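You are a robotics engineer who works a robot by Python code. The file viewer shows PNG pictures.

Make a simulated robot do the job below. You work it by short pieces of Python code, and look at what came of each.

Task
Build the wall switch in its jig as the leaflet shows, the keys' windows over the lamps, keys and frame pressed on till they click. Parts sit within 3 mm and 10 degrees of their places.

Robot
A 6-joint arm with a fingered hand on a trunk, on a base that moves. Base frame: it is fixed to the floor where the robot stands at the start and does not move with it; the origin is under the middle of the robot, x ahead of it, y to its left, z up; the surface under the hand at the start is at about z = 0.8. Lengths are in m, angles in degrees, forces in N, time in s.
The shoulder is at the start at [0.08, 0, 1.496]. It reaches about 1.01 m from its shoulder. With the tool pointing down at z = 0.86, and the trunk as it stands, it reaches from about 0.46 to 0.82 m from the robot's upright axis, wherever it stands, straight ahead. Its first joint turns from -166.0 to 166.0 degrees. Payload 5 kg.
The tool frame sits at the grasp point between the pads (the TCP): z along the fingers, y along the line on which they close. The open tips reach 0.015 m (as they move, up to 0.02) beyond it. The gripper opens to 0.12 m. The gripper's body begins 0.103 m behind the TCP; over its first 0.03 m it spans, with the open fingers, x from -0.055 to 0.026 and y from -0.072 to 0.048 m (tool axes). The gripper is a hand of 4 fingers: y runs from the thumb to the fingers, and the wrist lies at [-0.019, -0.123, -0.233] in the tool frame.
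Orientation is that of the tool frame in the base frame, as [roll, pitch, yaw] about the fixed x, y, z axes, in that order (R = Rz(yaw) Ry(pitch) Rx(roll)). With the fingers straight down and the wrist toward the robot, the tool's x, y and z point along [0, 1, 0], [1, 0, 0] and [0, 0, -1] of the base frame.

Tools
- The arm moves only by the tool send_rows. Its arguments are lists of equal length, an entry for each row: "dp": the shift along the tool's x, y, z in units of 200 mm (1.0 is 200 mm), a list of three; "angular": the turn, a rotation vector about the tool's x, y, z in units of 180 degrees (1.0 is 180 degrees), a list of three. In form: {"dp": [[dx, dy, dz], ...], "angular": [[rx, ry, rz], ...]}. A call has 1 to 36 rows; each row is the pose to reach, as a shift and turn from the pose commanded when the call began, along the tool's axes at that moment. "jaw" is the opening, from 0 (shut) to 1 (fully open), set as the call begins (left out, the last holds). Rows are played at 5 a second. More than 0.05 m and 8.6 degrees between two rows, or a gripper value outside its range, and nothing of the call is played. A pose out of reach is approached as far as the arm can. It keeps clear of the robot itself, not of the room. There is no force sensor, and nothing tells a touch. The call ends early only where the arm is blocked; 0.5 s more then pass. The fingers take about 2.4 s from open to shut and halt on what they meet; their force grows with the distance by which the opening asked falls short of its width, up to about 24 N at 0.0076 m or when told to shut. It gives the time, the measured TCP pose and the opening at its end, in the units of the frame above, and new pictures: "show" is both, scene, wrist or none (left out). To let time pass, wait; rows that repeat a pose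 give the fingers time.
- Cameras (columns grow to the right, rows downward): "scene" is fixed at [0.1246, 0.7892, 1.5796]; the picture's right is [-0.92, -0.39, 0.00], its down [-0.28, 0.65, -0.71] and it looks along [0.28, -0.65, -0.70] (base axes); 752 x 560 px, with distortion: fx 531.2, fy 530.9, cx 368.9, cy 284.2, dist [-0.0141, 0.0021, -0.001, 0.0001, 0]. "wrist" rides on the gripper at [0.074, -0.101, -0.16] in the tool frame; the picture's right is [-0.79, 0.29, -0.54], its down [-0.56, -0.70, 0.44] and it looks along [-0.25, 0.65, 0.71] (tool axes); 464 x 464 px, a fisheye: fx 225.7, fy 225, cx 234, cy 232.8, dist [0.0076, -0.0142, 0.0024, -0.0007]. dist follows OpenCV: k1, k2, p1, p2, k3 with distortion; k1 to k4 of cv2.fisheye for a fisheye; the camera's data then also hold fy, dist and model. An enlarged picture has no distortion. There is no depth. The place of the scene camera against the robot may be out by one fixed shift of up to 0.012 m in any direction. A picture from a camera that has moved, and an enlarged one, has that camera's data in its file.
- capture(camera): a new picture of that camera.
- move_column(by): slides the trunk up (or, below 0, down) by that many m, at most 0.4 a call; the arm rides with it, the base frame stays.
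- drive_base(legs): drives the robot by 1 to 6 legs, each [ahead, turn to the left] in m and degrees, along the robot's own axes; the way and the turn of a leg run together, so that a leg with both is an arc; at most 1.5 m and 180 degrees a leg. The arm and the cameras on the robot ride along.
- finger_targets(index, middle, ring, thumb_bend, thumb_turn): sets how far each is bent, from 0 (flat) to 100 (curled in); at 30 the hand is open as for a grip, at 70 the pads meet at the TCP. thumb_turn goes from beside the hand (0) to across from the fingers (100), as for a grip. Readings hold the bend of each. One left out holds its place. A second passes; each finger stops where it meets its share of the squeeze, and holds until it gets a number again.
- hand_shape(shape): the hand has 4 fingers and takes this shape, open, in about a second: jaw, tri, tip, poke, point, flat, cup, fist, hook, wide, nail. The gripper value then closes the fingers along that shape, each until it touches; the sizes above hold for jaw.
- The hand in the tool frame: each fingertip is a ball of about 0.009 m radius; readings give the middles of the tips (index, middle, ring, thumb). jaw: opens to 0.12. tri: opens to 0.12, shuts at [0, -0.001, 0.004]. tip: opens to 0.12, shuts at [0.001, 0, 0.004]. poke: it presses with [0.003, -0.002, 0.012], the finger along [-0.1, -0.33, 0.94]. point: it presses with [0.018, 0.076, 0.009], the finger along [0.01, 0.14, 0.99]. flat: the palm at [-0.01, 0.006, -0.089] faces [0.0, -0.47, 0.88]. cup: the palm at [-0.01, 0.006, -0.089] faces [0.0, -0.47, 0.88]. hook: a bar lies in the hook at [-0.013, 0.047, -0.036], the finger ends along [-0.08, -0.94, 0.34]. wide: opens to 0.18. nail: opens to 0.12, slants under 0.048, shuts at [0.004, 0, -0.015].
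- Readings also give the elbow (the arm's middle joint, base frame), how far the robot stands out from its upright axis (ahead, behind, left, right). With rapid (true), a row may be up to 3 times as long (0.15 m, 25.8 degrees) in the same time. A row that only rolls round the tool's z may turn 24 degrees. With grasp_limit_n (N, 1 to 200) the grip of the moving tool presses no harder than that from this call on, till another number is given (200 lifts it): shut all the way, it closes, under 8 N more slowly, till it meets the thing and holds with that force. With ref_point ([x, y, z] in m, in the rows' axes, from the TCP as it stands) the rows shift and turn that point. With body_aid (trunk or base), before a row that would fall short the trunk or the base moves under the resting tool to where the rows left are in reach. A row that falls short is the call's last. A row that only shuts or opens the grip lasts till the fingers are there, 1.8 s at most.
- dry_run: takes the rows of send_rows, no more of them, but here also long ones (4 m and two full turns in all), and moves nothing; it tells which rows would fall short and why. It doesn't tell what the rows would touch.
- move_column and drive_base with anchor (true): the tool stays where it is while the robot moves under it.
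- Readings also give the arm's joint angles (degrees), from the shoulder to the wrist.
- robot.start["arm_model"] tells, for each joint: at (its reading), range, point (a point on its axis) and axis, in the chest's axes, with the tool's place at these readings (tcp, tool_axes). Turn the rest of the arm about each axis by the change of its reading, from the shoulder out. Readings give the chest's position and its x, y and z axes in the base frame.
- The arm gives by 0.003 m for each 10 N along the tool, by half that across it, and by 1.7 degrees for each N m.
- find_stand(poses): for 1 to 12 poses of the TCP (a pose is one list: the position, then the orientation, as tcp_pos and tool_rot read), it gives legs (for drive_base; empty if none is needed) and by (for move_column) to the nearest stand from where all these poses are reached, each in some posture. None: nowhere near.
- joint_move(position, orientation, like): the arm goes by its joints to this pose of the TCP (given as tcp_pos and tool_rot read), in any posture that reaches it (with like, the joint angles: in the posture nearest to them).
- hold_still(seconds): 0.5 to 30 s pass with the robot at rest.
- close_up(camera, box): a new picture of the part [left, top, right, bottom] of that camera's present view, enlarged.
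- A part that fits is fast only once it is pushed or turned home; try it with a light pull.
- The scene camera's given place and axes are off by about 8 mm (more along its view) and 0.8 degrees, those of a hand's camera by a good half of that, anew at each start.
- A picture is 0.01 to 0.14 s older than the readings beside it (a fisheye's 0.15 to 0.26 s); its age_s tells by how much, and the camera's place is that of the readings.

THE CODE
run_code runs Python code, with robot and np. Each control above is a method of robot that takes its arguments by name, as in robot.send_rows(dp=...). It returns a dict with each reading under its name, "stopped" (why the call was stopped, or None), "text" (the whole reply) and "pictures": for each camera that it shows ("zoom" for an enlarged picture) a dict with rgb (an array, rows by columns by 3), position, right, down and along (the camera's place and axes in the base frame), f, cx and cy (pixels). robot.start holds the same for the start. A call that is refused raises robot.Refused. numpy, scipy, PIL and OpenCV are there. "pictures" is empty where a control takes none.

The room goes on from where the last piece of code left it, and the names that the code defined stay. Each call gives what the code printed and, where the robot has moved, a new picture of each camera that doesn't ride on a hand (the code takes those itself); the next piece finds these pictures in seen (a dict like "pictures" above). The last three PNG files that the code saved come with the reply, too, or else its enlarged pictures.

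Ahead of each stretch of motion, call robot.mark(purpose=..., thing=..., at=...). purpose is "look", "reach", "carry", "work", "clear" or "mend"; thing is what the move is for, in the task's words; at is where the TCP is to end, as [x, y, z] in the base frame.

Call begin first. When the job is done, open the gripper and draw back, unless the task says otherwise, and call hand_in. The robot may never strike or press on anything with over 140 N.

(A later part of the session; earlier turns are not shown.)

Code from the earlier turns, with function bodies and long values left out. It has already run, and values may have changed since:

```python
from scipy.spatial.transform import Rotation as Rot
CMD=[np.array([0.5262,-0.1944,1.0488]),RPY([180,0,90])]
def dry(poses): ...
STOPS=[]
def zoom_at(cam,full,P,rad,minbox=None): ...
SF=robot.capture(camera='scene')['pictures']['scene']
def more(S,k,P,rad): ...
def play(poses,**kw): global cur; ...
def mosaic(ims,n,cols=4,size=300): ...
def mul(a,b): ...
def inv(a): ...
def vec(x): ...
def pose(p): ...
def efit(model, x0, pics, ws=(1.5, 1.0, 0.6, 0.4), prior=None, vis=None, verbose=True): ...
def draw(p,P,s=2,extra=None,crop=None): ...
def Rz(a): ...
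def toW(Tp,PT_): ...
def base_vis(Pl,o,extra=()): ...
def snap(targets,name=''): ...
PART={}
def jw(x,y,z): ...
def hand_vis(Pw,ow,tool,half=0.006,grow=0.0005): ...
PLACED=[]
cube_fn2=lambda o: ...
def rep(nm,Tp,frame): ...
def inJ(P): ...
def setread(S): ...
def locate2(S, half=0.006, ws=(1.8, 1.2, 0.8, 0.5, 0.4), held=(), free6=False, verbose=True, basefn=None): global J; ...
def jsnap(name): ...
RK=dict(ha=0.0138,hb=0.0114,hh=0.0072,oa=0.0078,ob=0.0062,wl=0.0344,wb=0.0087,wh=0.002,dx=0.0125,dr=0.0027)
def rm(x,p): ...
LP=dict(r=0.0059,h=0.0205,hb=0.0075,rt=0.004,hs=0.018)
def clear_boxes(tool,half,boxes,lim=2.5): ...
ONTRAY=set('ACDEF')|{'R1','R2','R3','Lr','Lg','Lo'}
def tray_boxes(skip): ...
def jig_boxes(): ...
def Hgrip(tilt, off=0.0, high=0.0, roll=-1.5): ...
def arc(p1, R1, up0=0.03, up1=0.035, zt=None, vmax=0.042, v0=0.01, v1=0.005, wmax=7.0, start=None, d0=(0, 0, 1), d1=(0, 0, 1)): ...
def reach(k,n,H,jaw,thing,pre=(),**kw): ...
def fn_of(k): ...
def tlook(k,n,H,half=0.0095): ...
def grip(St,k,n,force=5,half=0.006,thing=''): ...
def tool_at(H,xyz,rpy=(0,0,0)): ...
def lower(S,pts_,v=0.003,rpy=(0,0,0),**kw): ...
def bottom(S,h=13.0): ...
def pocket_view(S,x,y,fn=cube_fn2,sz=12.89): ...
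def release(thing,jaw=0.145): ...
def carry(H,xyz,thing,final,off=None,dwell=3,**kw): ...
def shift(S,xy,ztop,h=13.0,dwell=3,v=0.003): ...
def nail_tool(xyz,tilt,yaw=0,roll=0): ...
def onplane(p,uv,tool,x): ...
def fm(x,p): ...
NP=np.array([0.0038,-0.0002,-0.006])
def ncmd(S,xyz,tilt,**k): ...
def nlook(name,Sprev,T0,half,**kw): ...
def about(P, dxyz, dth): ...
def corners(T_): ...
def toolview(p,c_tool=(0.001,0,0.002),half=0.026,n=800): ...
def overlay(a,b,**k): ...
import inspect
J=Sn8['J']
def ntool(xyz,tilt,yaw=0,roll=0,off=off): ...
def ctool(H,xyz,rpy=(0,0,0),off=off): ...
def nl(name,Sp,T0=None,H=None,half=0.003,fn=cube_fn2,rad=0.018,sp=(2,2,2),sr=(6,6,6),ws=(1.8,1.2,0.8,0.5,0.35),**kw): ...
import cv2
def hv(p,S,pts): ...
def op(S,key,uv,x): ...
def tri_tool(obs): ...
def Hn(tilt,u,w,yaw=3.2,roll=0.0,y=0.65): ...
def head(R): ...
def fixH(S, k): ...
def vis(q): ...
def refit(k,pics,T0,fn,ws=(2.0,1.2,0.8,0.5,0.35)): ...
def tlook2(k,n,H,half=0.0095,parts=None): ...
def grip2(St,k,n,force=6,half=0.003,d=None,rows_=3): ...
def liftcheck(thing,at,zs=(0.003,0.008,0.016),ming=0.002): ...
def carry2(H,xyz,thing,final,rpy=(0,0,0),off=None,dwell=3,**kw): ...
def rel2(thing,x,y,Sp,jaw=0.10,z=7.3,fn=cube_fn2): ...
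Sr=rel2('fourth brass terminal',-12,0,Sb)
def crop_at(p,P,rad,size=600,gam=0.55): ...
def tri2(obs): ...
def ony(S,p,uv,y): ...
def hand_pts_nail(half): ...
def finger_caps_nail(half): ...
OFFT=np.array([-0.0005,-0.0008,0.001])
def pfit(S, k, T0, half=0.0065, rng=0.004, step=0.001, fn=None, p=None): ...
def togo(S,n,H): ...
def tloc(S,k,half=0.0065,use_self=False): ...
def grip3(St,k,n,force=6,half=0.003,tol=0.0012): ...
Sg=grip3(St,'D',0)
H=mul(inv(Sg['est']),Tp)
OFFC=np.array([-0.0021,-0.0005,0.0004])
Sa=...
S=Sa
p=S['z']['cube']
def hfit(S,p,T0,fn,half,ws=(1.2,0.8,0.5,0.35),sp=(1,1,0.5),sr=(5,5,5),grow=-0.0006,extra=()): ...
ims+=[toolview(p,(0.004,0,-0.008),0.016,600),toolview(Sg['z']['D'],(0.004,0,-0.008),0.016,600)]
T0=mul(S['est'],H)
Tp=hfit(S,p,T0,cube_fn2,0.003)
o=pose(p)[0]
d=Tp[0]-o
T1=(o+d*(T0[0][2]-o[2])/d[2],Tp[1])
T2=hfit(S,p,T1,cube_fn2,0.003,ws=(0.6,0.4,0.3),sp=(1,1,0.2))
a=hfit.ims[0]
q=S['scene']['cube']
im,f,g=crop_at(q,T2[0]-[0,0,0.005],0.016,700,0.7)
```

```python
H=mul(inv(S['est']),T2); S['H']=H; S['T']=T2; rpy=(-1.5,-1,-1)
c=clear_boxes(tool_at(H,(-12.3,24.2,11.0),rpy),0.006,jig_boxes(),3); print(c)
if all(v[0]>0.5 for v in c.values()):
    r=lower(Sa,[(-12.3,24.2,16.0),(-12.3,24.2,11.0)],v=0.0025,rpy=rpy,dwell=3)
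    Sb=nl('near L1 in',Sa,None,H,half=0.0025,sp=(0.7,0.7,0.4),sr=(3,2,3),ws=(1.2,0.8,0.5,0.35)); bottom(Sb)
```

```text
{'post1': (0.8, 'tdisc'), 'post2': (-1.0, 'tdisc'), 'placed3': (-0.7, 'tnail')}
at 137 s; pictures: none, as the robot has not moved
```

```python
def foot(xyz,rpy):
    R=Rot.from_euler('xyz',rpy,degrees=True); B=np.array([[a,b,-12.35] for a in(-6,6) for b in(-6,6)]); P=R.apply(B)+xyz
    return 'foot x',P[:,0].min().round(1),P[:,0].max().round(1),'y',P[:,1].min().round(1),P[:,1].max().round(1),'z',P[:,2].min().round(1),P[:,2].max().round(1)
for rpy,z in(((-4,-1,-1.5),11.5),((-5,-2,-1.5),11.3),((-6,-2,-1.5),11.2),((-6,-3,-1.5),11.0),((-7,-3,-1.5),11.0)):
    R=Rot.from_euler('xyz',rpy,degrees=True); b=R.apply([0,0,-12]); xyz=np.array([-12-b[0],24-b[1],z])
    print(rpy,xyz.round(1),clear_boxes(tool_at(H,xyz,rpy),0.0057,jig_boxes(),3),clear_boxes(tool_at(H,xyz,rpy),0.008,jig_boxes(),1),*foot(xyz,rpy))
```

```text
(-4, -1, -1.5) [-12.2  24.8  11.5] {'post1': (-0.2, 'tdisc'), 'placed3': (0.7, 'tnail'), 'post2': (0.2, 'tdisc')} {'placed3': (0.5, 'tnail'), 'post2': (-2.1, 'tdisc')} foot x -18.2 -5.8 y 17.8 30.1 z -1.3 -0.3
(-5, -2, -1.5) [-12.4  25.1  11.3] {'post1': (0.2, 'tdisc'), 'placed3': (0.8, 'tnail'), 'post2': (0.6, 'tdisc')} {'placed3': (0.5, 'tnail'), 'post2': (-1.5, 'tdisc')} foot x -18.2 -5.8 y 17.8 30.1 z -1.7 -0.3
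(-6, -2, -1.5) [-12.4  25.3  11.2] {'post1': (0.4, 'tdisc'), 'placed3': (1.0, 'tnail'), 'post2': (1.0, 'tdisc')} {'placed3': (0.8, 'tnail'), 'post2': (-0.8, 'tdisc')} foot x -18.2 -5.8 y 17.8 30.1 z -1.9 -0.2
(-6, -3, -1.5) [-12.6  25.3  11. ] {'post1': (0.7, 'tdisc'), 'placed3': (0.7, 'tnail'), 'post2': (1.0, 'tdisc')} {'placed3': (0.5, 'tnail'), 'post2': (-0.8, 'tdisc')} foot x -18.2 -5.8 y 17.8 30.1 z -2.2 -0.3
(-7, -3, -1.5) [-12.6  25.5  11. ] {'post1': (0.4, 'tdisc'), 'placed3': (1.1, 'tnail'), 'post2': (1.5, 'tdisc')} {'placed3': (0.8, 'tnail'), 'post2': (0.0, 'tdisc')} foot x -18.2 -5.8 y 17.8 30.1 z -2.3 -0.2
at 137 s; pictures: none, as the robot has not moved
```

```python
rpy=(-6.3,-3,-2); b=Rot.from_euler('xyz',rpy,degrees=True).apply([0,0,-12]); xy=(-12-b[0],24-b[1])
print(xy,clear_boxes(tool_at(H,(*xy,11.0),rpy),0.0057,jig_boxes(),3))
r=lower(Sa,[(*xy,15.8),(*xy,11.0)],v=0.0025,rpy=rpy,dwell=3)
def hl(name,Sp,H,fn=cube_fn2,half=0.003,rad=0.018,ws=(1.0,0.7,0.5,0.35),sp=(0.7,0.7,0.3),sr=(3,3,3),h=13.0,zc=0.005,loc=None):
    S=jsnap(name); S['est']=(S['read'][0]+(Sp['est'][0]-Sp['read'][0]),S['read'][1]); (loc or locate2)(S,half=half)
    print('nails at',inJ(S['est'][0]+S['est'][1].apply(NP)).round(2))
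    T0=mul(S['est'],H); more(S,'cube',T0[0]-[0,0,zc],rad); S['scene']['cube']=zoom_at('scene',SF,T0[0]-[0,0,zc],rad+0.002,30)
    S['T']=hfit(S,S['z']['cube'],T0,fn,half,ws=ws,sp=sp,sr=sr); rep('part',S['T'],J); S['H']=mul(inv(S['est']),S['T']); rep('in tool',S['T'],S['est']); bottom(S,h)
    q=S['scene']['cube']; im,f,g=crop_at(q,S['T'][0]-[0,0,zc],rad,600,0.7); L=fn(S['T'][1].inv().apply(pose(q)[0]-S['T'][0]))
    for uv in f(toW(S['T'],L)[0]): cv2.circle(im,tuple(np.round(uv).astype(int)),2,(255,0,255),-1)
    mosaic([hfit.ims[0],im,S['z']['cube']['rgb']],'a.png',3,520); return S
Sb=hl('near L1 in',Sa,H)
```

```text
(np.float64(-12.577902428736698), np.float64(25.337795185679706)) {'post1': (0.7, 'tdisc'), 'placed3': (0.8, 'tnail'), 'post2': (1.1, 'tdisc')}
t 138.7 tcp [0.4258 0.125  0.8194] rot [177.3, 5.2, 177.4] err mm [-0.1 -0.   0.7] deg [-0.06 -0.23 -0.11] gap 0.005 tips [[0.0049, 0.0122, -0.0135], [0.003, -0.0134, -0.0171]] stopped None
  fit n [70, 45, 214, 83, 37, 25] med mm 0.063 inl 0.88
  vs cmd [-2.63 -0.91 -0.12] [-0.02 -0.17 -0.12] vs read [-2.09 -1.22 -0.86] [ 0.08 -0.03 -0.01]
  base in jig [-0.28 -0.17 -0.  ] [-0.   0.  -0.1]
nails at [-17.09  25.19   8.66]
  fit n [49] med mm 0.047 inl 0.8
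part [-12.78  25.85  10.45] [-6.3 -8.9 -2.2]
in tool [-0.6   0.81 -7.35] [171.1   3.7 178.3]
bottom [-10.84  24.36  -2.32]
at 139 s; pictures: scene, a.png
```

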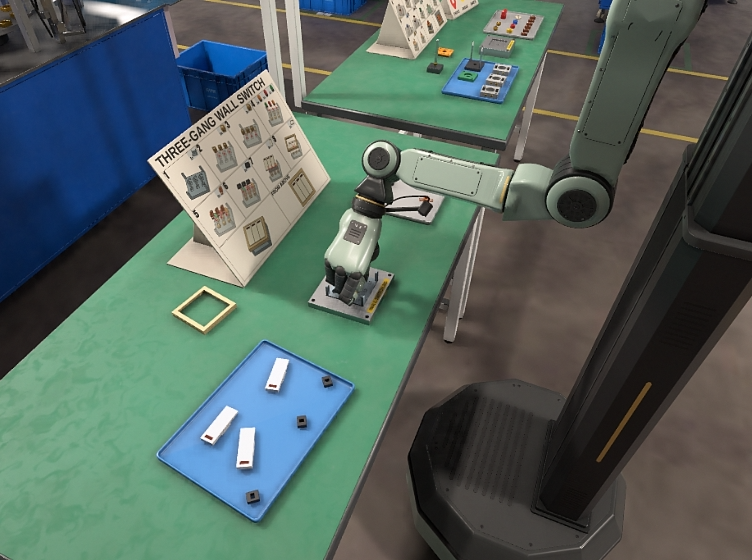

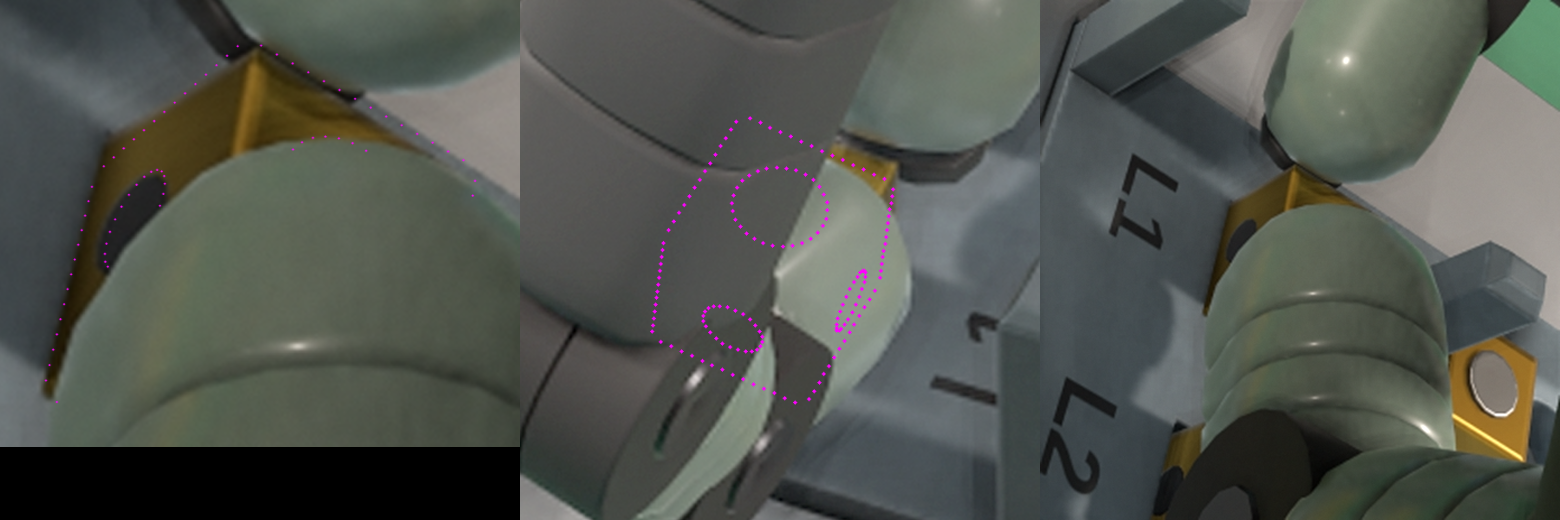

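```python
robot.mark(purpose='clear',thing='fifth brass terminal',at=(CMD[0]+[0,0,0.03]).round(4).tolist())
r=play([(CMD[0],CMD[1])],jaw=0.09)
Sr=hl('rel',Sb,mul(inv(Sb['est']),(jw(-12,24,7.4),J[1])),half=0.005,sp=(0.3,0.3,3),sr=(2,2,2))
```

```text
t 140.0 tcp [0.4258 0.125  0.8195] rot [177.3, 5.2, 177.4] err mm [-0.1 -0.   0.8] deg [-0.06 -0.23 -0.11] gap 0.0116 tips [[0.0055, 0.0145, -0.0154], [0.0026, -0.0158, -0.0164]] stopped None
  fit n [73, 41, 210, 79, 34, 23] med mm 0.056 inl 0.9
  vs cmd [-2.7  -0.87 -0.09] [-0.01 -0.19 -0.14] vs read [-2.17 -1.22 -0.88] [ 0.09 -0.06 -0.03]
  base in jig [-0.29 -0.16  0.  ] [-0.   0.  -0.1]
nails at [-17.15  25.22   8.68]
  fit n [43] med mm 0.047 inl 0.94
part [-11.52  24.     7.01] [ 2.4 -3.   0. ]
in tool [-1.72 -1.16 -3.86] [180.   -2.3 176.3]
bottom [-10.84  24.55  -5.96]
at 140 s; pictures: scene, a.png
```

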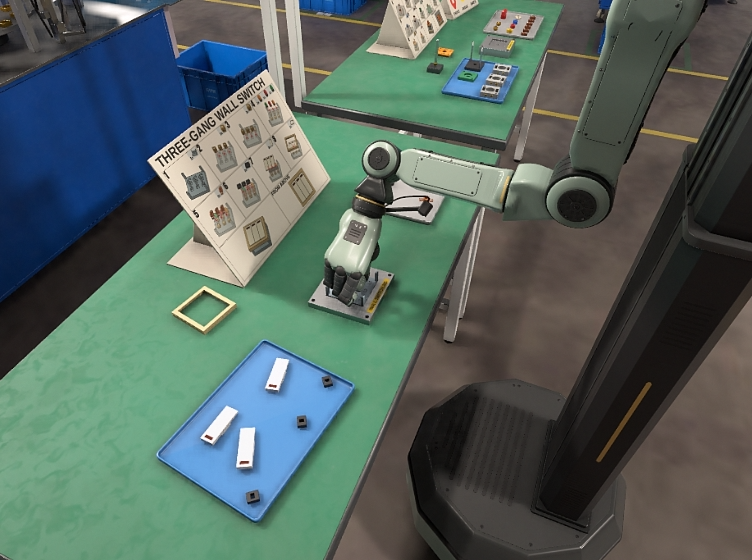

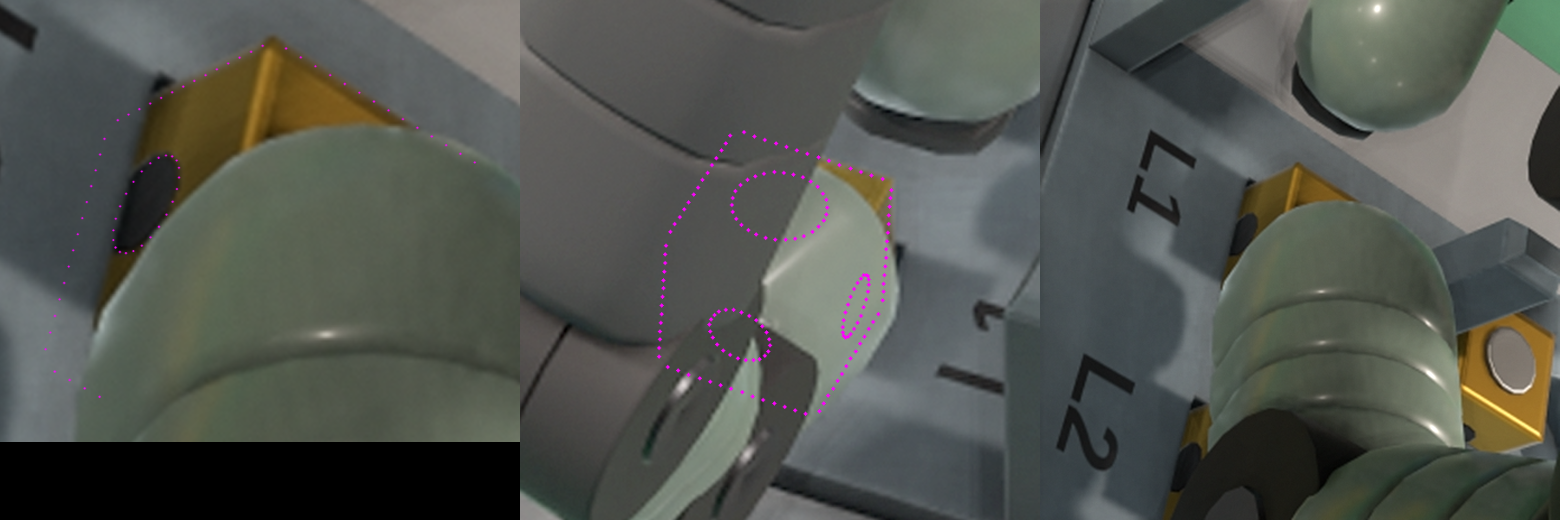

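```python
PLACED.append((np.array([-12,24,7.7])/1000,PLACED[0][1]))
src=inspect.getsource(hfit).replace("PLACED); C","PLACED)&((Pw[:,2]>J[0][2]+0.0005)|(np.linalg.norm(Pw[0,:2]-J[0][:2])>0.07)); C"); exec(src)
def tlook3(k,n,H,half=0.0065,rad=0.022):
    others=sorted([q for q in ONTRAY if q!=k],key=lambda q:np.linalg.norm(PART[q][0]-PART[k][0]))[:6]
    S=snap({q:(PART[q][0],rad) for q in [k]+others},'at '+k); setread(S); S['est']=S['est0']=((S['read'][0]+[-0.0003,0.0,-0.0003]+S['cmd'][0]+OFFT)/2,S['read'][1])
    print('read-cmd',((S['read'][0]-S['cmd'][0])*1000).round(2)); S['scene']['part']=zoom_at('scene',SF,PART[k][0],0.04)
    tloc(S,k,half); S['P']=pfit(S,k,PART[k],half); togo(S,n,H); mosaic([pfit.im,S['scene']['part']['rgb']],'a.png',2,480); return S
Hc=Hn(-2,-3.6,-2.0,yaw=-3,roll=-5)
print(clear_boxes(tool_at(Hc,(-12,-24,11.3)),0.006,jig_boxes(),3),dry([tool_at(Hc,(-12,-24,11.3))]).split('\n')[0])
OFFT=np.array([-0.0005,-0.0003,0.001])
c=clear_boxes(mul((PART['A'][0],PART['A'][1]*Rz(-90)),inv(Hc)),0.0105,tray_boxes('A'),4); print(c)
assert all(v[0]>2 for v in c.values())
r=reach('A',-90,Hc,0.11,'sixth brass terminal',up0=0.025,up1=0.03,v0=0.008,d0=(-0.1,0,1))
St=tlook3('A',-90,Hc)
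```

```text
{'post1': (1.7, 'idisc'), 'placed3': (1.5, 'inail')} every row is in reach
{}
26 rows
t 145.4 tcp [ 0.5298 -0.3891  0.8081] rot [175.0, 1.9, 60.1] err mm [-0.9  0.4 -0.2] deg [ 0.09 -0.05  0.21] gap 0.0132 tips [[0.0053, 0.016, -0.014], [0.0039, -0.0175, -0.0173]] stopped None
read-cmd [-1.38  0.09  0.38]
  fit n [118, 51, 49, 50, 3] med mm 0.074 inl 0.9
  est [ 0.5311 -0.3894  0.8087] vs cmd [0.43 0.08 0.44] [-0.01 -0.21  0.07] vs est0 [ 1.52  0.19 -0.1 ]
  fit n [57] med mm 0.066 inl 0.92
part moved [-0.03 -0.29  0.  ] 1.3
to go mm [-0.94 -0.65  0.56] deg [0.01 0.21 1.19] nails in part [-4.6   1.28 -2.55]
at 145 s; pictures: scene, a.png
```

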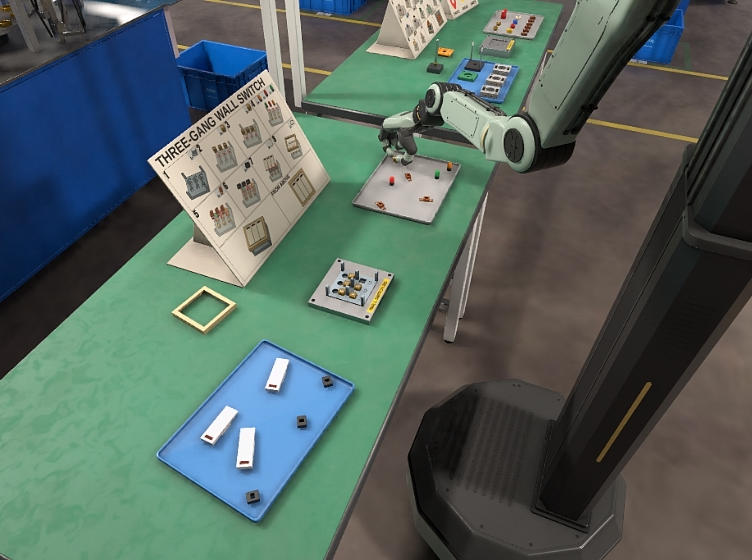

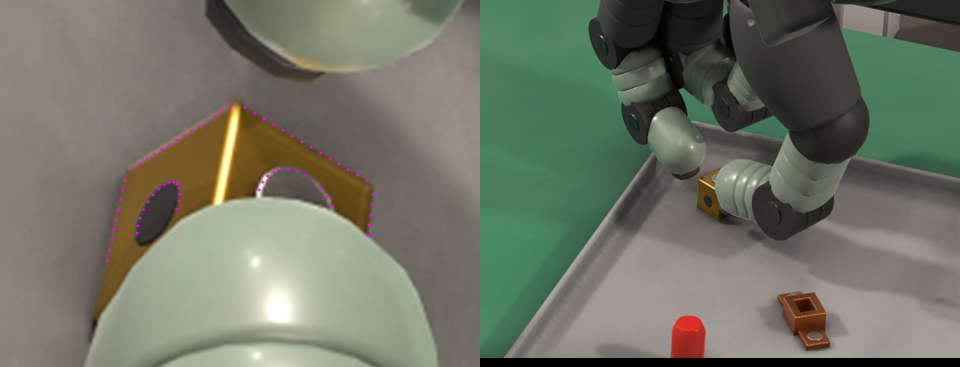

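```python
St['d'][2]=0.0003
Z0=zoom_at('scene',SF,PART['A'][0],0.02,30)
Sg=grip3(St,'A',-90)
Z1=zoom_at('scene',SF,PART['A'][0],0.02,30)
mosaic([crop_at(Z0,PART['A'][0],0.02,600,0.7)[0],crop_at(Z1,PART['A'][0],0.02,600,0.7)[0]],'b.png',2,600)
```

```text
t 146.5 tcp [ 0.5295 -0.3895  0.8081] rot [175.1, 1.9, 60.1] err mm [-0.2  0.6 -0.5] deg [0.14 0.04 0.21] gap 0.0054 tips [[0.0049, 0.0112, -0.0138], [0.0027, -0.014, -0.0174]] stopped None
[74.0, 95.0, 97.0, 48.0, 100.0]
  fit n [110, 49, 47, 49, 6] med mm 0.067 inl 0.87
  est [ 0.5301 -0.3896  0.8087] vs cmd [0.35 0.49 0.12] [-0.09 -0.21  0.08] vs est0 [-0.72  0.04 -0.12]
  fit n [27] med mm 0.046 inl 0.97
part moved [-0.24 -0.53  0.  ] -0.5
  fit n [27] med mm 0.018 inl 0.97
moved [-0.09 -0.3  -0.01] [ 2.1 -0.6  1. ]
in tool [-0.76 -0.4  -8.44] [177.1  -1.8 175.5]
nails in part [-4.45  0.68 -2.55]
at 146 s; pictures: scene, a.png, b.png
```

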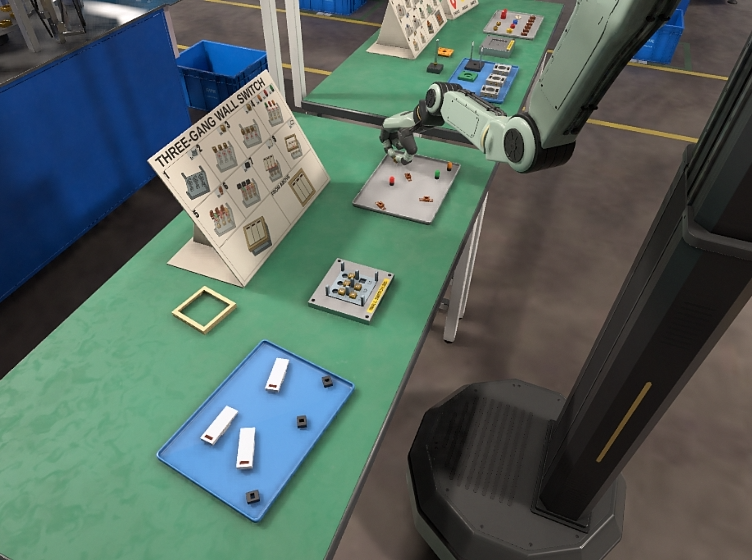

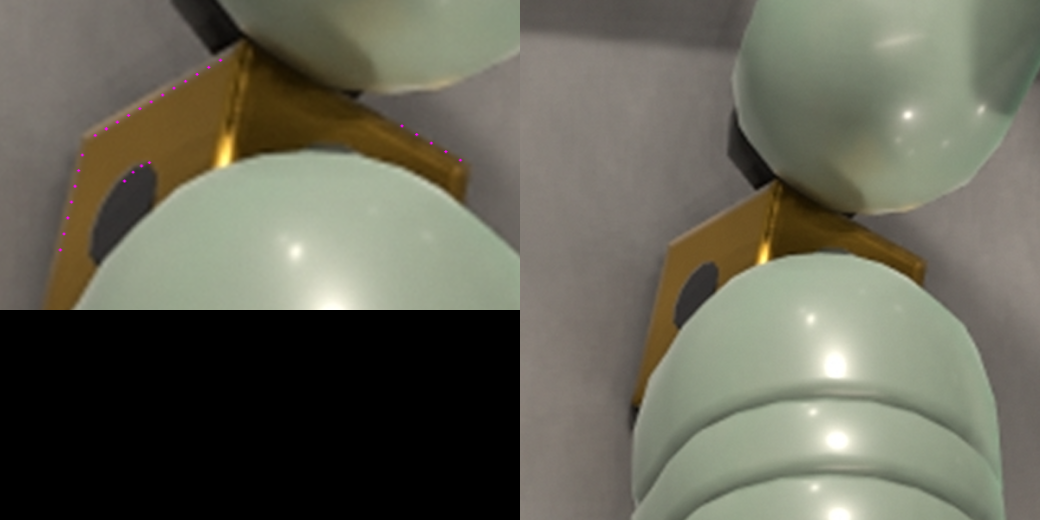

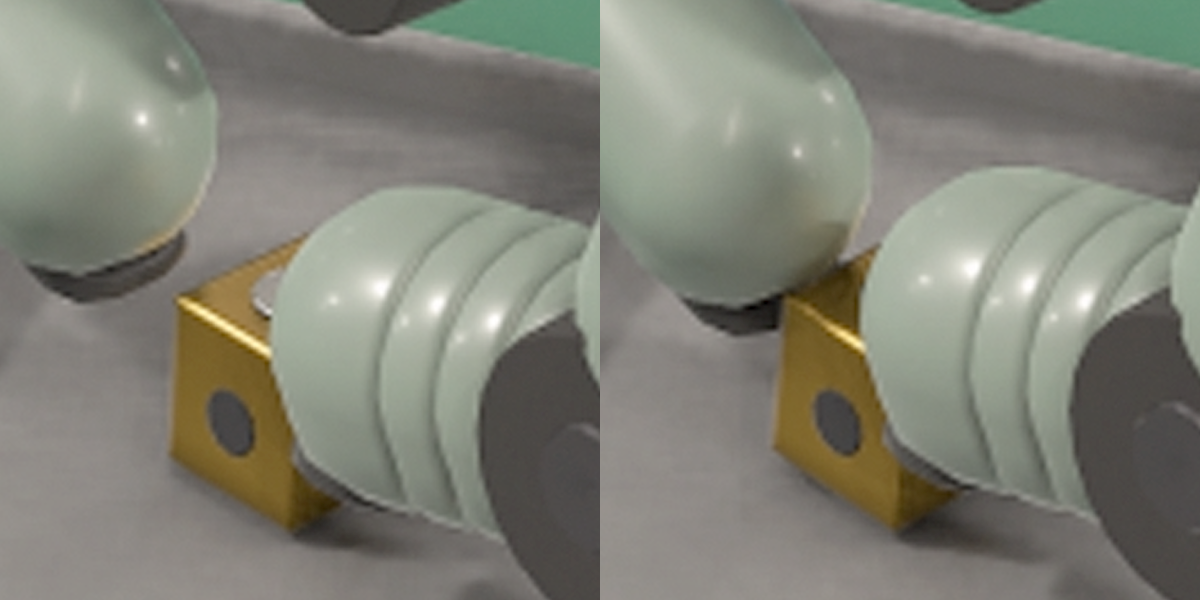

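```python
Tp=(Sg['P'][0],Sg['P'][1]*Rz(-90)); H=mul(inv(Sg['est']),Tp); rep('H',H,(np.zeros(3),Rot.identity()))
print(clear_boxes(tool_at(H,(-12,-24,11.5)),0.006,jig_boxes(),3),clear_boxes(tool_at(H,(-12.4,-24,17)),0.006,jig_boxes(),3))
OFFC=np.array([-0.0024,-0.0008,0.0002])
if liftcheck('sixth brass terminal',tool_at(H,(-12,-24,11))[0]-OFFC):
    r=carry2(H,(-12.4,-24,16.7),'sixth brass terminal',(-12,-24,11.5),up0=0.015)
    Sa=hl('near L3',Sr,H,ws=(1.5,1.0,0.7,0.5,0.35))
```

```text
H [-0.84 -0.09 -8.42] [174.9  -2.3 176.5]
{'placed3': (1.2, 'inail'), 'post1': (2.4, 'idisc')} {'post1': (2.8, 'idisc')}
t 147.4 tcp [ 0.5297 -0.3905  0.8248] rot [174.8, 2.0, 60.0] err mm [-0.  -0.4  0.2] deg [-0.1  -0.17  0.12] gap 0.0047 tips [[0.0049, 0.0112, -0.0138], [0.0027, -0.014, -0.0174]] stopped None
26 rows
t 152.7 tcp [0.4258 0.0774 0.8248] rot [174.8, 1.7, 177.4] err mm [-0.6  1.   1.2] deg [-0.01  0.27 -0.04] gap 0.0044 tips [[0.0049, 0.0112, -0.0138], [0.0031, -0.0134, -0.0162]] stopped None
  fit n [40, 19, 145, 83, 126, 115] med mm 0.049 inl 0.88
  vs cmd [-2.48 -0.1   0.46] [ 0.09  0.23 -0.12] vs read [-1.4  -2.12 -0.14] [ 0.09 -0.06 -0.07]
  base in jig [-0.21 -0.2  -0.14] [-0.  -0.1  0. ]
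nails at [-17.08 -22.83  14.56]
  fit n [51] med mm 0.055 inl 0.95
part [-13.37 -23.9   16.98] [ 2.2 -4.3  2.1]
in tool [-0.04 -0.79 -8.37] [177.1   2.1 173.8]
bottom [-12.41 -23.37   4.02]
at 153 s; pictures: scene, a.png
```

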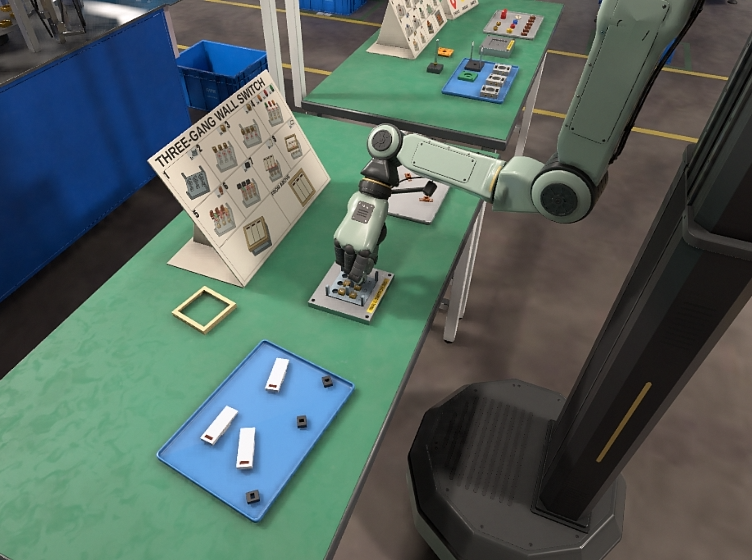

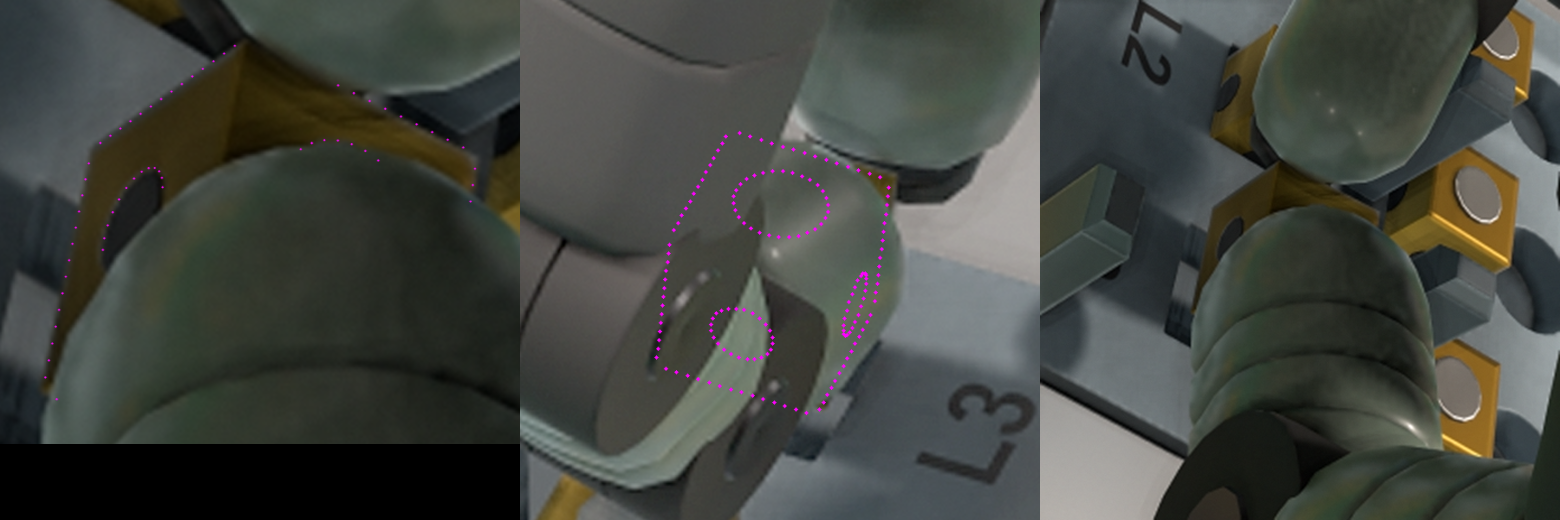

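```python
H=Sa['H']; rpy=(1.5,-3,1.0); b=Rot.from_euler('xyz',rpy,degrees=True).apply([0,0,-12]); xy=(-11.9-b[0],-24.1-b[1])
c=clear_boxes(tool_at(H,(*xy,11.3),rpy),0.0057,jig_boxes(),3); print(xy,c)
if all(v[0]>0.3 for v in c.values()):
    r=lower(Sa,[(*xy,15.3),(*xy,11.3)],v=0.0025,rpy=rpy,dwell=3)
    Sb=hl('near L3 in',Sa,H)
```

```text
(np.float64(-12.52223843586249), np.float64(-24.425032441793267)) {'post1': (1.4, 'idisc'), 'placed3': (1.1, 'inail')}
t 154.0 tcp [0.4259 0.0765 0.8201] rot [175.7, 1.1, 176.3] err mm [-1.3  0.7  2.2] deg [-0.15 -0.37  0.03] gap 0.0043 tips [[0.0049, 0.0112, -0.0138], [0.0031, -0.0134, -0.0162]] stopped None
  fit n [32, 20, 138, 76, 118, 113] med mm 0.05 inl 0.89
  vs cmd [-2.07 -0.37  0.45] [-0.1  -0.33 -0.01] vs read [-1.36 -1.21 -1.34] [ 0.03 -0.04 -0.09]
  base in jig [-0.26 -0.46 -0.15] [-0.  -0.   0.2]
nails at [-15.93 -23.27   8.91]
  fit n [42] med mm 0.04 inl 0.98
part [-12.04 -24.18  11.32] [-1.8 -0.1  2.6]
in tool [-0.2  -0.59 -8.38] [174.1  -1.5 172.5]
bottom [-12.01 -24.58  -1.67]
at 154 s; pictures: scene, a.png
```

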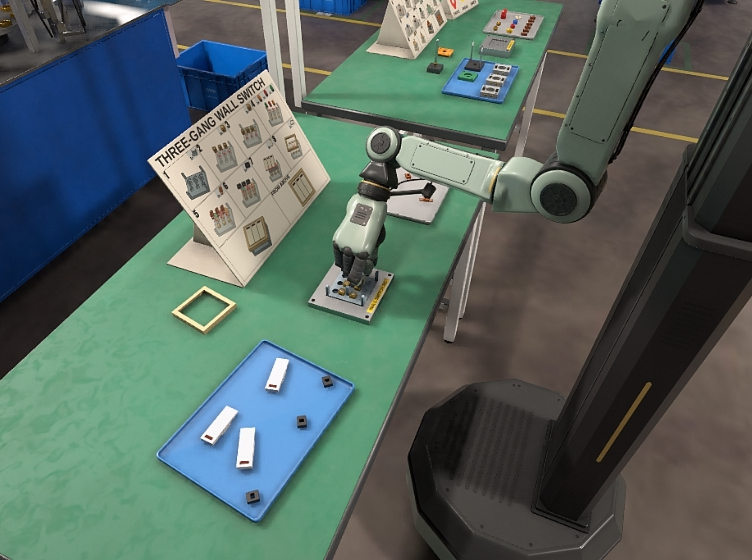

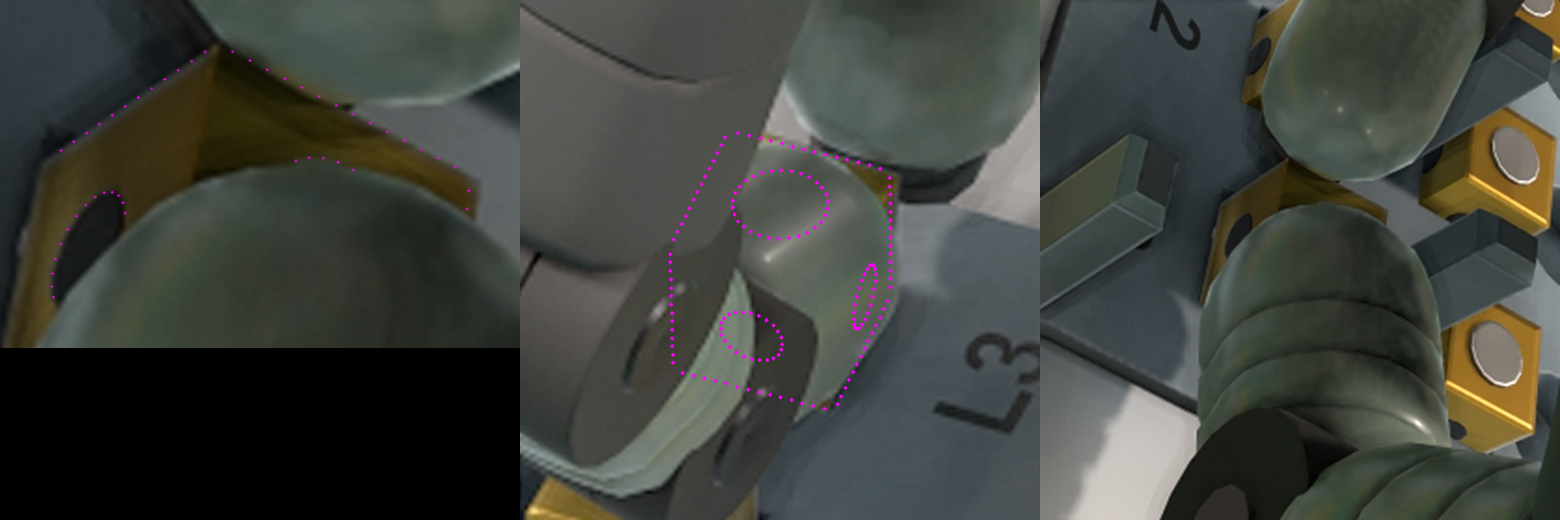

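```python
robot.mark(purpose='clear',thing='sixth brass terminal',at=(CMD[0]+[0,0,0.03]).round(4).tolist())
r=play([(CMD[0],CMD[1])],jaw=0.10)
Sr=hl('rel',Sb,mul(inv(Sb['est']),(jw(-12,-24,7.4),J[1])),half=0.006,sp=(0.3,0.3,3),sr=(2,2,2))
```

```text
t 155.5 tcp [0.4259 0.0764 0.8201] rot [175.7, 1.1, 176.3] err mm [-1.3  0.6  2.2] deg [-0.15 -0.37  0.03] gap 0.0128 tips [[0.005, 0.0159, -0.0146], [0.0026, -0.0151, -0.0153]] stopped None
  fit n [44, 28, 156, 79, 108, 100] med mm 0.06 inl 0.86
  vs cmd [-2.17 -0.54  0.62] [-0.14 -0.35  0.02] vs read [-1.5  -1.3  -1.18] [-0.01 -0.05 -0.06]
  base in jig [-0.27 -0.44 -0.01] [ 0.  -0.   0.2]
nails at [-16.04 -23.46   8.93]
  fit n [43] med mm 0.028 inl 0.9
part [-12.41 -24.09   7.98] [-3.5 -0.1  0.1]
in tool [ 0.14 -0.58 -5.01] [172.3  -1.3 174.9]
bottom [-12.38 -24.89  -5.  ]
at 156 s; pictures: scene, a.png
```

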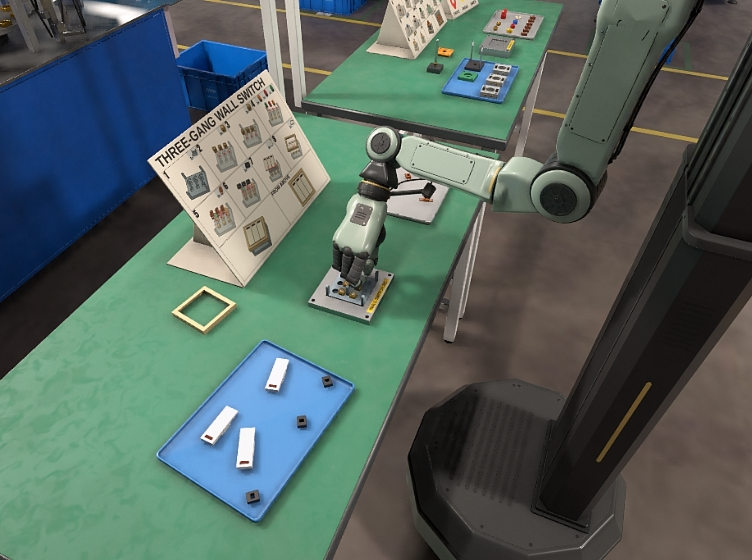

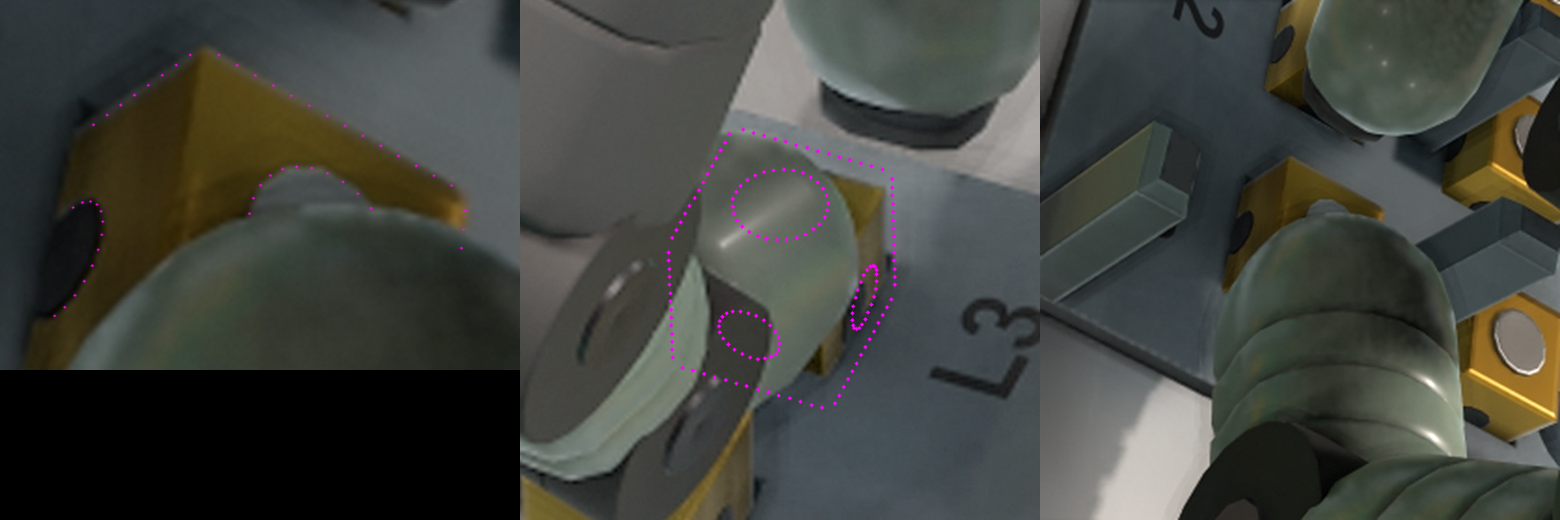

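```python
PLACED.append((np.array([-12,-24,7.7])/1000,PLACED[0][1]))
for k in ('LG','RG','GL','GR'):
    if k in globals(): print(k,globals()[k])
ims=[]
for S in STOPS[-14:]:
    for k in('Lg','Lr','Lo'):
        if k in S['z'] and len(ims)<12:
            o=pose(S['z'][k])[0]; d=PART[k][0]-o; el=np.degrees(np.arcsin(-d[2]/np.linalg.norm(d))); print(S['name'],k,round(el),round(np.linalg.norm(d),3)); ims.append(crop_at(S['z'][k],PART[k][0]-[0,0,0.01],0.016,450,0.7)[0])
mosaic(ims,'a.png',4,450)
```

```text
at D Lg 44 0.166
at D Lr 26 0.262
at D Lo 60 0.134
grip D Lg 44 0.166
grip D Lr 26 0.262
grip D Lo 60 0.134
at D Lg 50 0.167
at D Lr 30 0.257
at D Lo 67 0.14
grip D Lg 50 0.169
grip D Lr 30 0.26
grip D Lo 65 0.141
at 156 s; pictures: a.png
```

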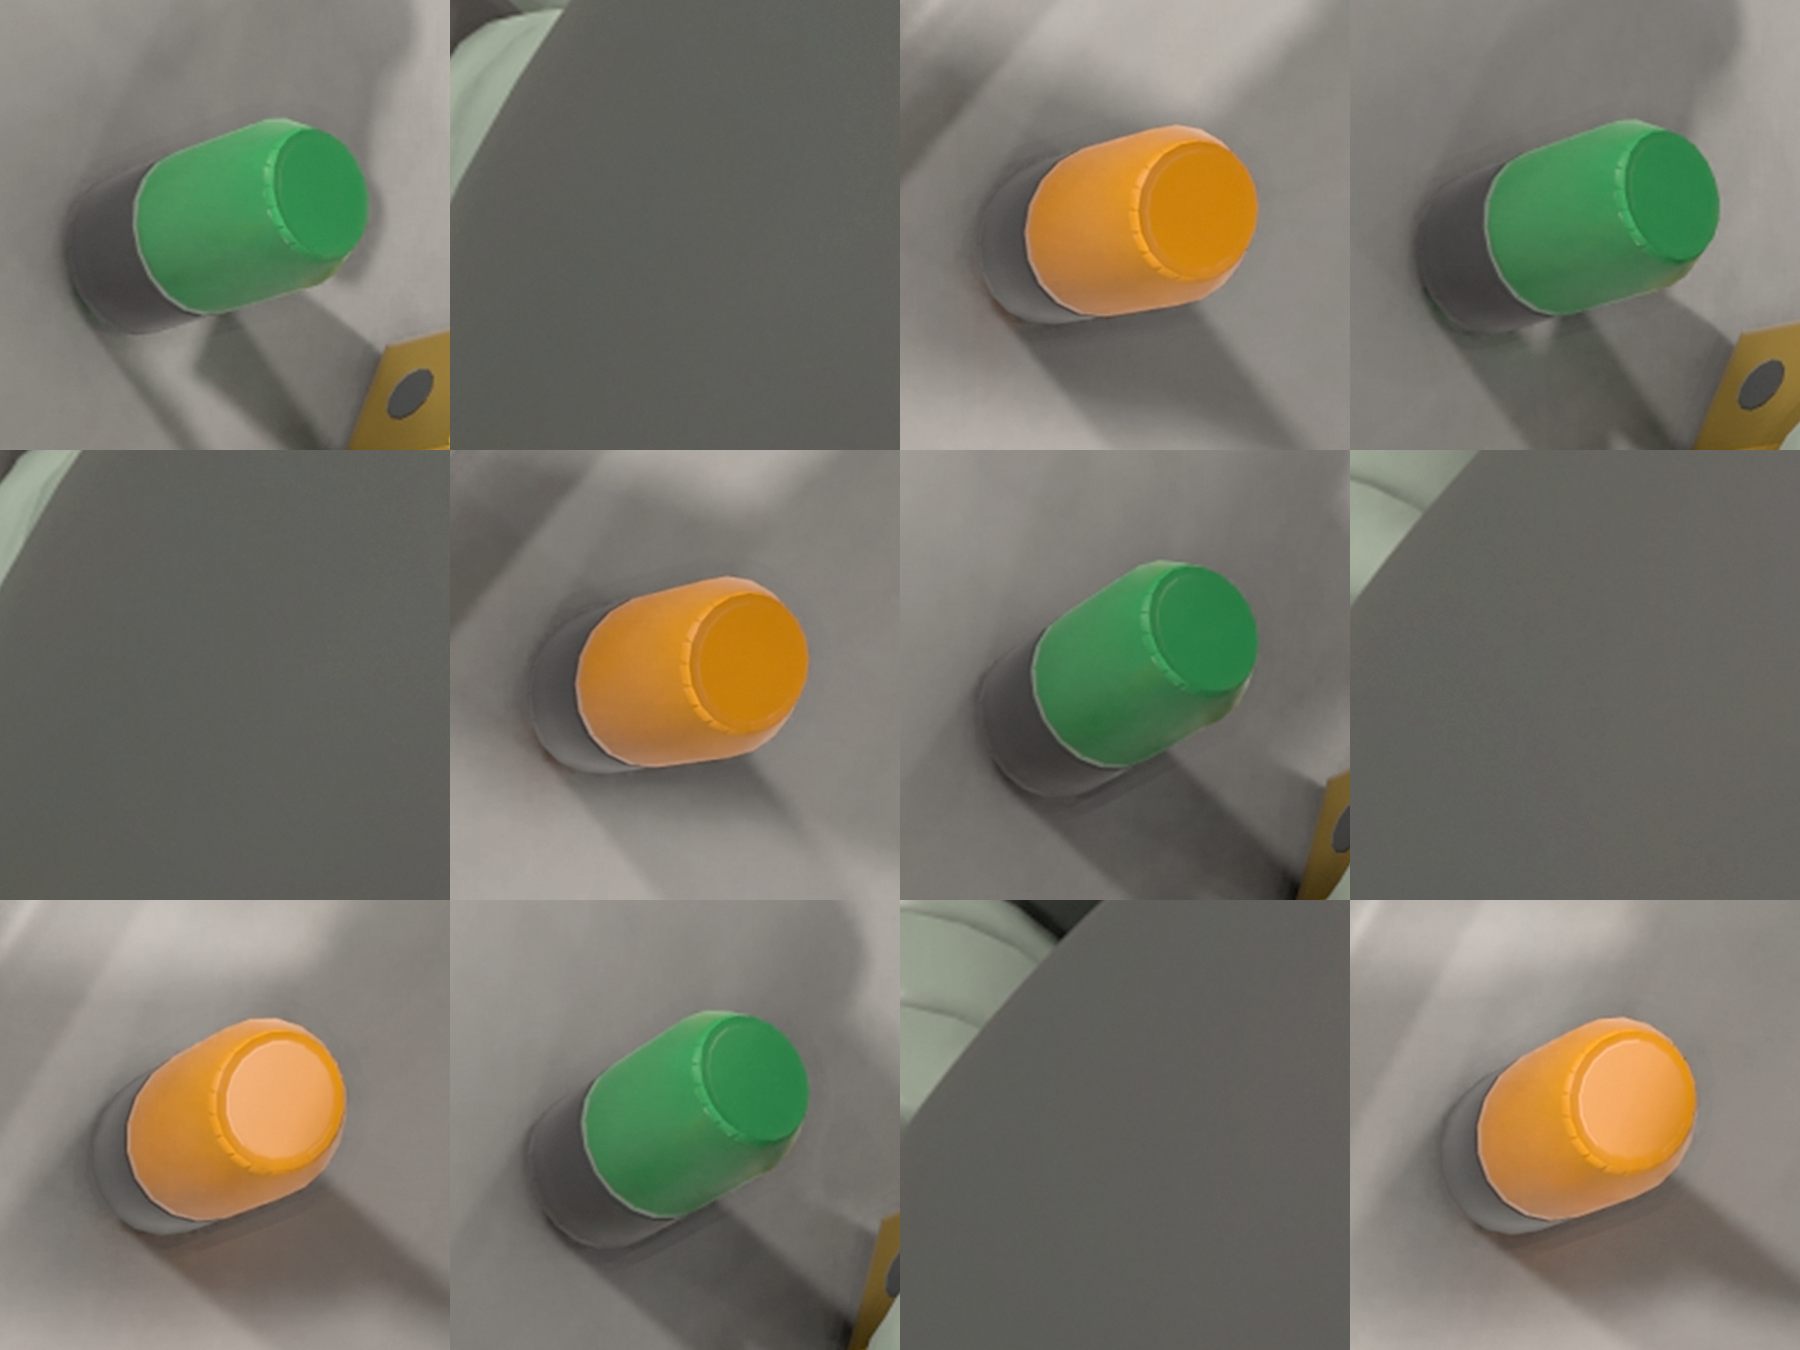

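```python
print(LP,RK)
def lampbox(y,top=16.0):
    B={}
    for a in(0,45): B[f'lamp{y}_{a}']=((jw(27,y,0),J[1]*Rz(a)),(0,0,(top-3)/1000),(0.0105,0.0105,0.013)); B[f'lampt{y}_{a}']=((jw(27,y,0),J[1]*Rz(a)),(0,0,top/1000),(0.0078,0.0078,0.004))
    return B
def Hl(tilt,u,w,roll):  # lamp frame has the hand's heading
    return Hn(tilt,u,w,yaw=0,roll=roll)
def minc(tool,half,B):
    c=clear_boxes(tool,half,B,6); 
    if not c: return 6.0,None
    k=min(c,key=lambda k:c[k][0]); return c[k][0],(k,c[k][1])
for y,nb in((0,()),(24,(0,)),(-24,(0,)),(24,()),(0,(24,))):
    B={k:v for k,v in jig_boxes().items() if k.startswith('post')}
    for q in nb: B.update(lampbox(q))
    res=[]
    for tilt in(0,-5,-10):
        for roll in(-5,-2):
            for yaw in(-20,-15,-10,-6,-3,0,5):
                H=Hl(tilt,-1.5,-3.8,roll); t=tool_at(H,(27,y,20.0),(0,0,yaw)); a=minc(t,0.0059,B); b=minc(t,0.0085,B)
                res.append((min(a[0],b[0]+0.5),tilt,roll,yaw,a,b))
    res.sort(key=lambda r:-r[0]); print(y,nb); [print('  ',r) for r in res[:5]]
```

```text
{'r': 0.005855878082629046, 'h': 0.021963047980357985, 'hb': 0.008731522057645665, 'rt': 0.004588896793020847, 'hs': 0.018000002856975804} {'ha': 0.013550454784923767, 'hb': 0.011572439125770728, 'hh': 0.007864028238191505, 'oa': 0.008109014237542147, 'ob': 0.006157653921550611, 'wl': 0.033602510709814876, 'wb': 0.008467512391235055, 'wh': 0.002436463166715292, 'dx': 0.012519242063307082, 'dr': 0.00263325483985011}
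0 ()
   (1.1, -10, -2, 0, (1.1, ('post3', 'idisc')), (1.0, ('post3', 'idisc')))
   (0.7, -5, -2, 0, (0.7, ('post3', 'idisc')), (0.6, ('post3', 'idisc')))
   (0.5, -10, -2, 5, (0.7, ('post4', 'thb')), (0.0, ('post4', 'thb')))
   (0.2, -10, -5, -6, (0.2, ('post3', 'idisc')), (-0.1, ('post3', 'idisc')))
   (0.09999999999999998, -10, -5, -10, (0.3, ('post3', 'idx2')), (-0.4, ('post3', 'idx2')))
24 (0,)
   (0.6, -10, -2, -10, (0.8, ('post3', 'idx')), (0.1, ('lampt0_0', 'tnail')))
   (0.3, -10, -2, -6, (0.5, ('lampt0_45', 'tnail')), (-0.2, ('lampt0_0', 'tnail')))
   (0.2, -5, -2, -6, (0.2, ('lampt0_45', 'tnail')), (-0.2, ('lampt0_0', 'tnail')))
   (0.1, -5, -2, -10, (0.1, ('post3', 'idx')), (-0.1, ('lampt0_0', 'tnail')))
   (0.09999999999999998, -5, -2, -3, (0.1, ('lampt0_45', 'tnail')), (-0.4, ('lampt0_0', 'tnail')))
-24 (0,)
   (0.5, 0, -5, -10, (0.5, ('lampt0_45', 'inail')), (0.3, ('lampt0_45', 'inail')))
   (0.5, -5, -5, -6, (0.5, ('lampt0_45', 'inail')), (0.0, ('lampt0_0', 'inail')))
   (0.4, -5, -5, -10, (0.4, ('lampt0_45', 'inail')), (-0.1, ('lampt0_0', 'inail')))
   (0.4, -5, -5, -3, (0.4, ('post4', 'thb')), (0.2, ('lampt0_0', 'inail')))
   (0.4, -10, -5, -3, (0.5, ('lampt0_45', 'inail')), (-0.1, ('lampt0_0', 'inail')))
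24 ()
   (4.6, -10, -5, 5, (4.6, ('post3', 'idx')), (4.9, ('post3', 'idx')))
   (4.5, -10, -2, 5, (4.5, ('post3', 'idx')), (4.8, ('post3', 'idx')))
   (3.9, -5, -5, 5, (3.9, ('post3', 'idx')), (4.2, ('post3', 'idx')))
   (3.8, -5, -2, 5, (3.8, ('post3', 'idx')), (4.0, ('post3', 'idx')))
   (3.7, -10, -5, 0, (3.7, ('post3', 'idx')), (3.8, ('post3', 'idx')))
0 (24,)
   (0.09999999999999998, -10, -5, -6, (0.2, ('post3', 'idisc')), (-0.4, ('lampt24_0', 'inail')))
   (0.0, -10, -5, -10, (0.3, ('post3', 'idx2')), (-0.5, ('lampt24_0', 'inail')))
   (0.0, -10, -2, 5, (0.3, ('lampt24_45', 'inail')), (-0.5, ('lampt24_0', 'inail')))
   (-0.19999999999999996, -5, -2, 0, (0.3, ('lampt24_45', 'inail')), (-0.7, ('lampt24_0', 'inail')))
   (-0.2, 0, -2, 0, (-0.2, ('post4', 'tdisc')), (-0.6, ('lampt24_0', 'inail')))
at 156 s; pictures: none, as the robot has not moved
```

```python
HL={'Lr':(Hl(-8,-1.7,-3.8,-2.5),0,0),'Lg':(Hl(-8,-1.7,-3.8,-2.5),24,-7),'Lo':(Hl(-3,-1.7,-3.8,-5),-24,-7)}
for k,(H,y,yaw) in HL.items():
    print(k,PART[k][0],PART[k][1].as_euler('xyz',degrees=True), dry([tool_at(H,(27,y,20),(0,0,yaw))]).split('\n')[0])
    for n in(0,-15,-30,-45,-60,-90):
        tool=mul((PART[k][0],PART[k][1]*Rz(n)),inv(H)); print('  ',n,head(tool[1]),clear_boxes(tool,0.0105,tray_boxes(k),5),dry([(tool[0]+[0,0,0.045],tool[1]),tool]).split('\n')[0][:70])
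```

```text
Lr [ 0.501  -0.2836  0.8256] [0. 0. 0.] every row is in reach
   0 180.3 {} every row is in reach
   -15 165.3 {} every row is in reach
   -30 150.3 {} every row is in reach
   -45 135.3 {} every row is in reach
   -60 120.3 {} every row is in reach
   -90 90.3 {} every row is in reach
Lg [ 0.4055 -0.3569  0.8256] [0. 0. 0.] every row is in reach
   0 180.3 {'Lo': (3.6, 'tdisc')} every row is in reach
   -15 165.3 {'Lo': (1.9, 'tdisc')} every row is in reach
   -30 150.3 {'Lo': (4.2, 'thb2')} every row is in reach
   -45 135.3 {} every row is in reach
   -60 120.3 {} every row is in reach
   -90 90.3 {} every row is in reach
Lo [ 0.3877 -0.4063  0.8256] [0. 0. 0.] every row is in reach
   0 180.3 {} would fall short: row 1, 2 (row 1: joint 5 at its end (1 is at the sho
   -15 165.3 {} would fall short: row 2 (row 2: the arm is stretched; short by 0.021 m
   -30 150.3 {'Lg': (4.6, 'idisc')} every row is in reach
   -45 135.3 {} every row is in reach
   -60 120.3 {} every row is in reach
   -90 90.3 {} every row is in reach
at 156 s; pictures: scene
```

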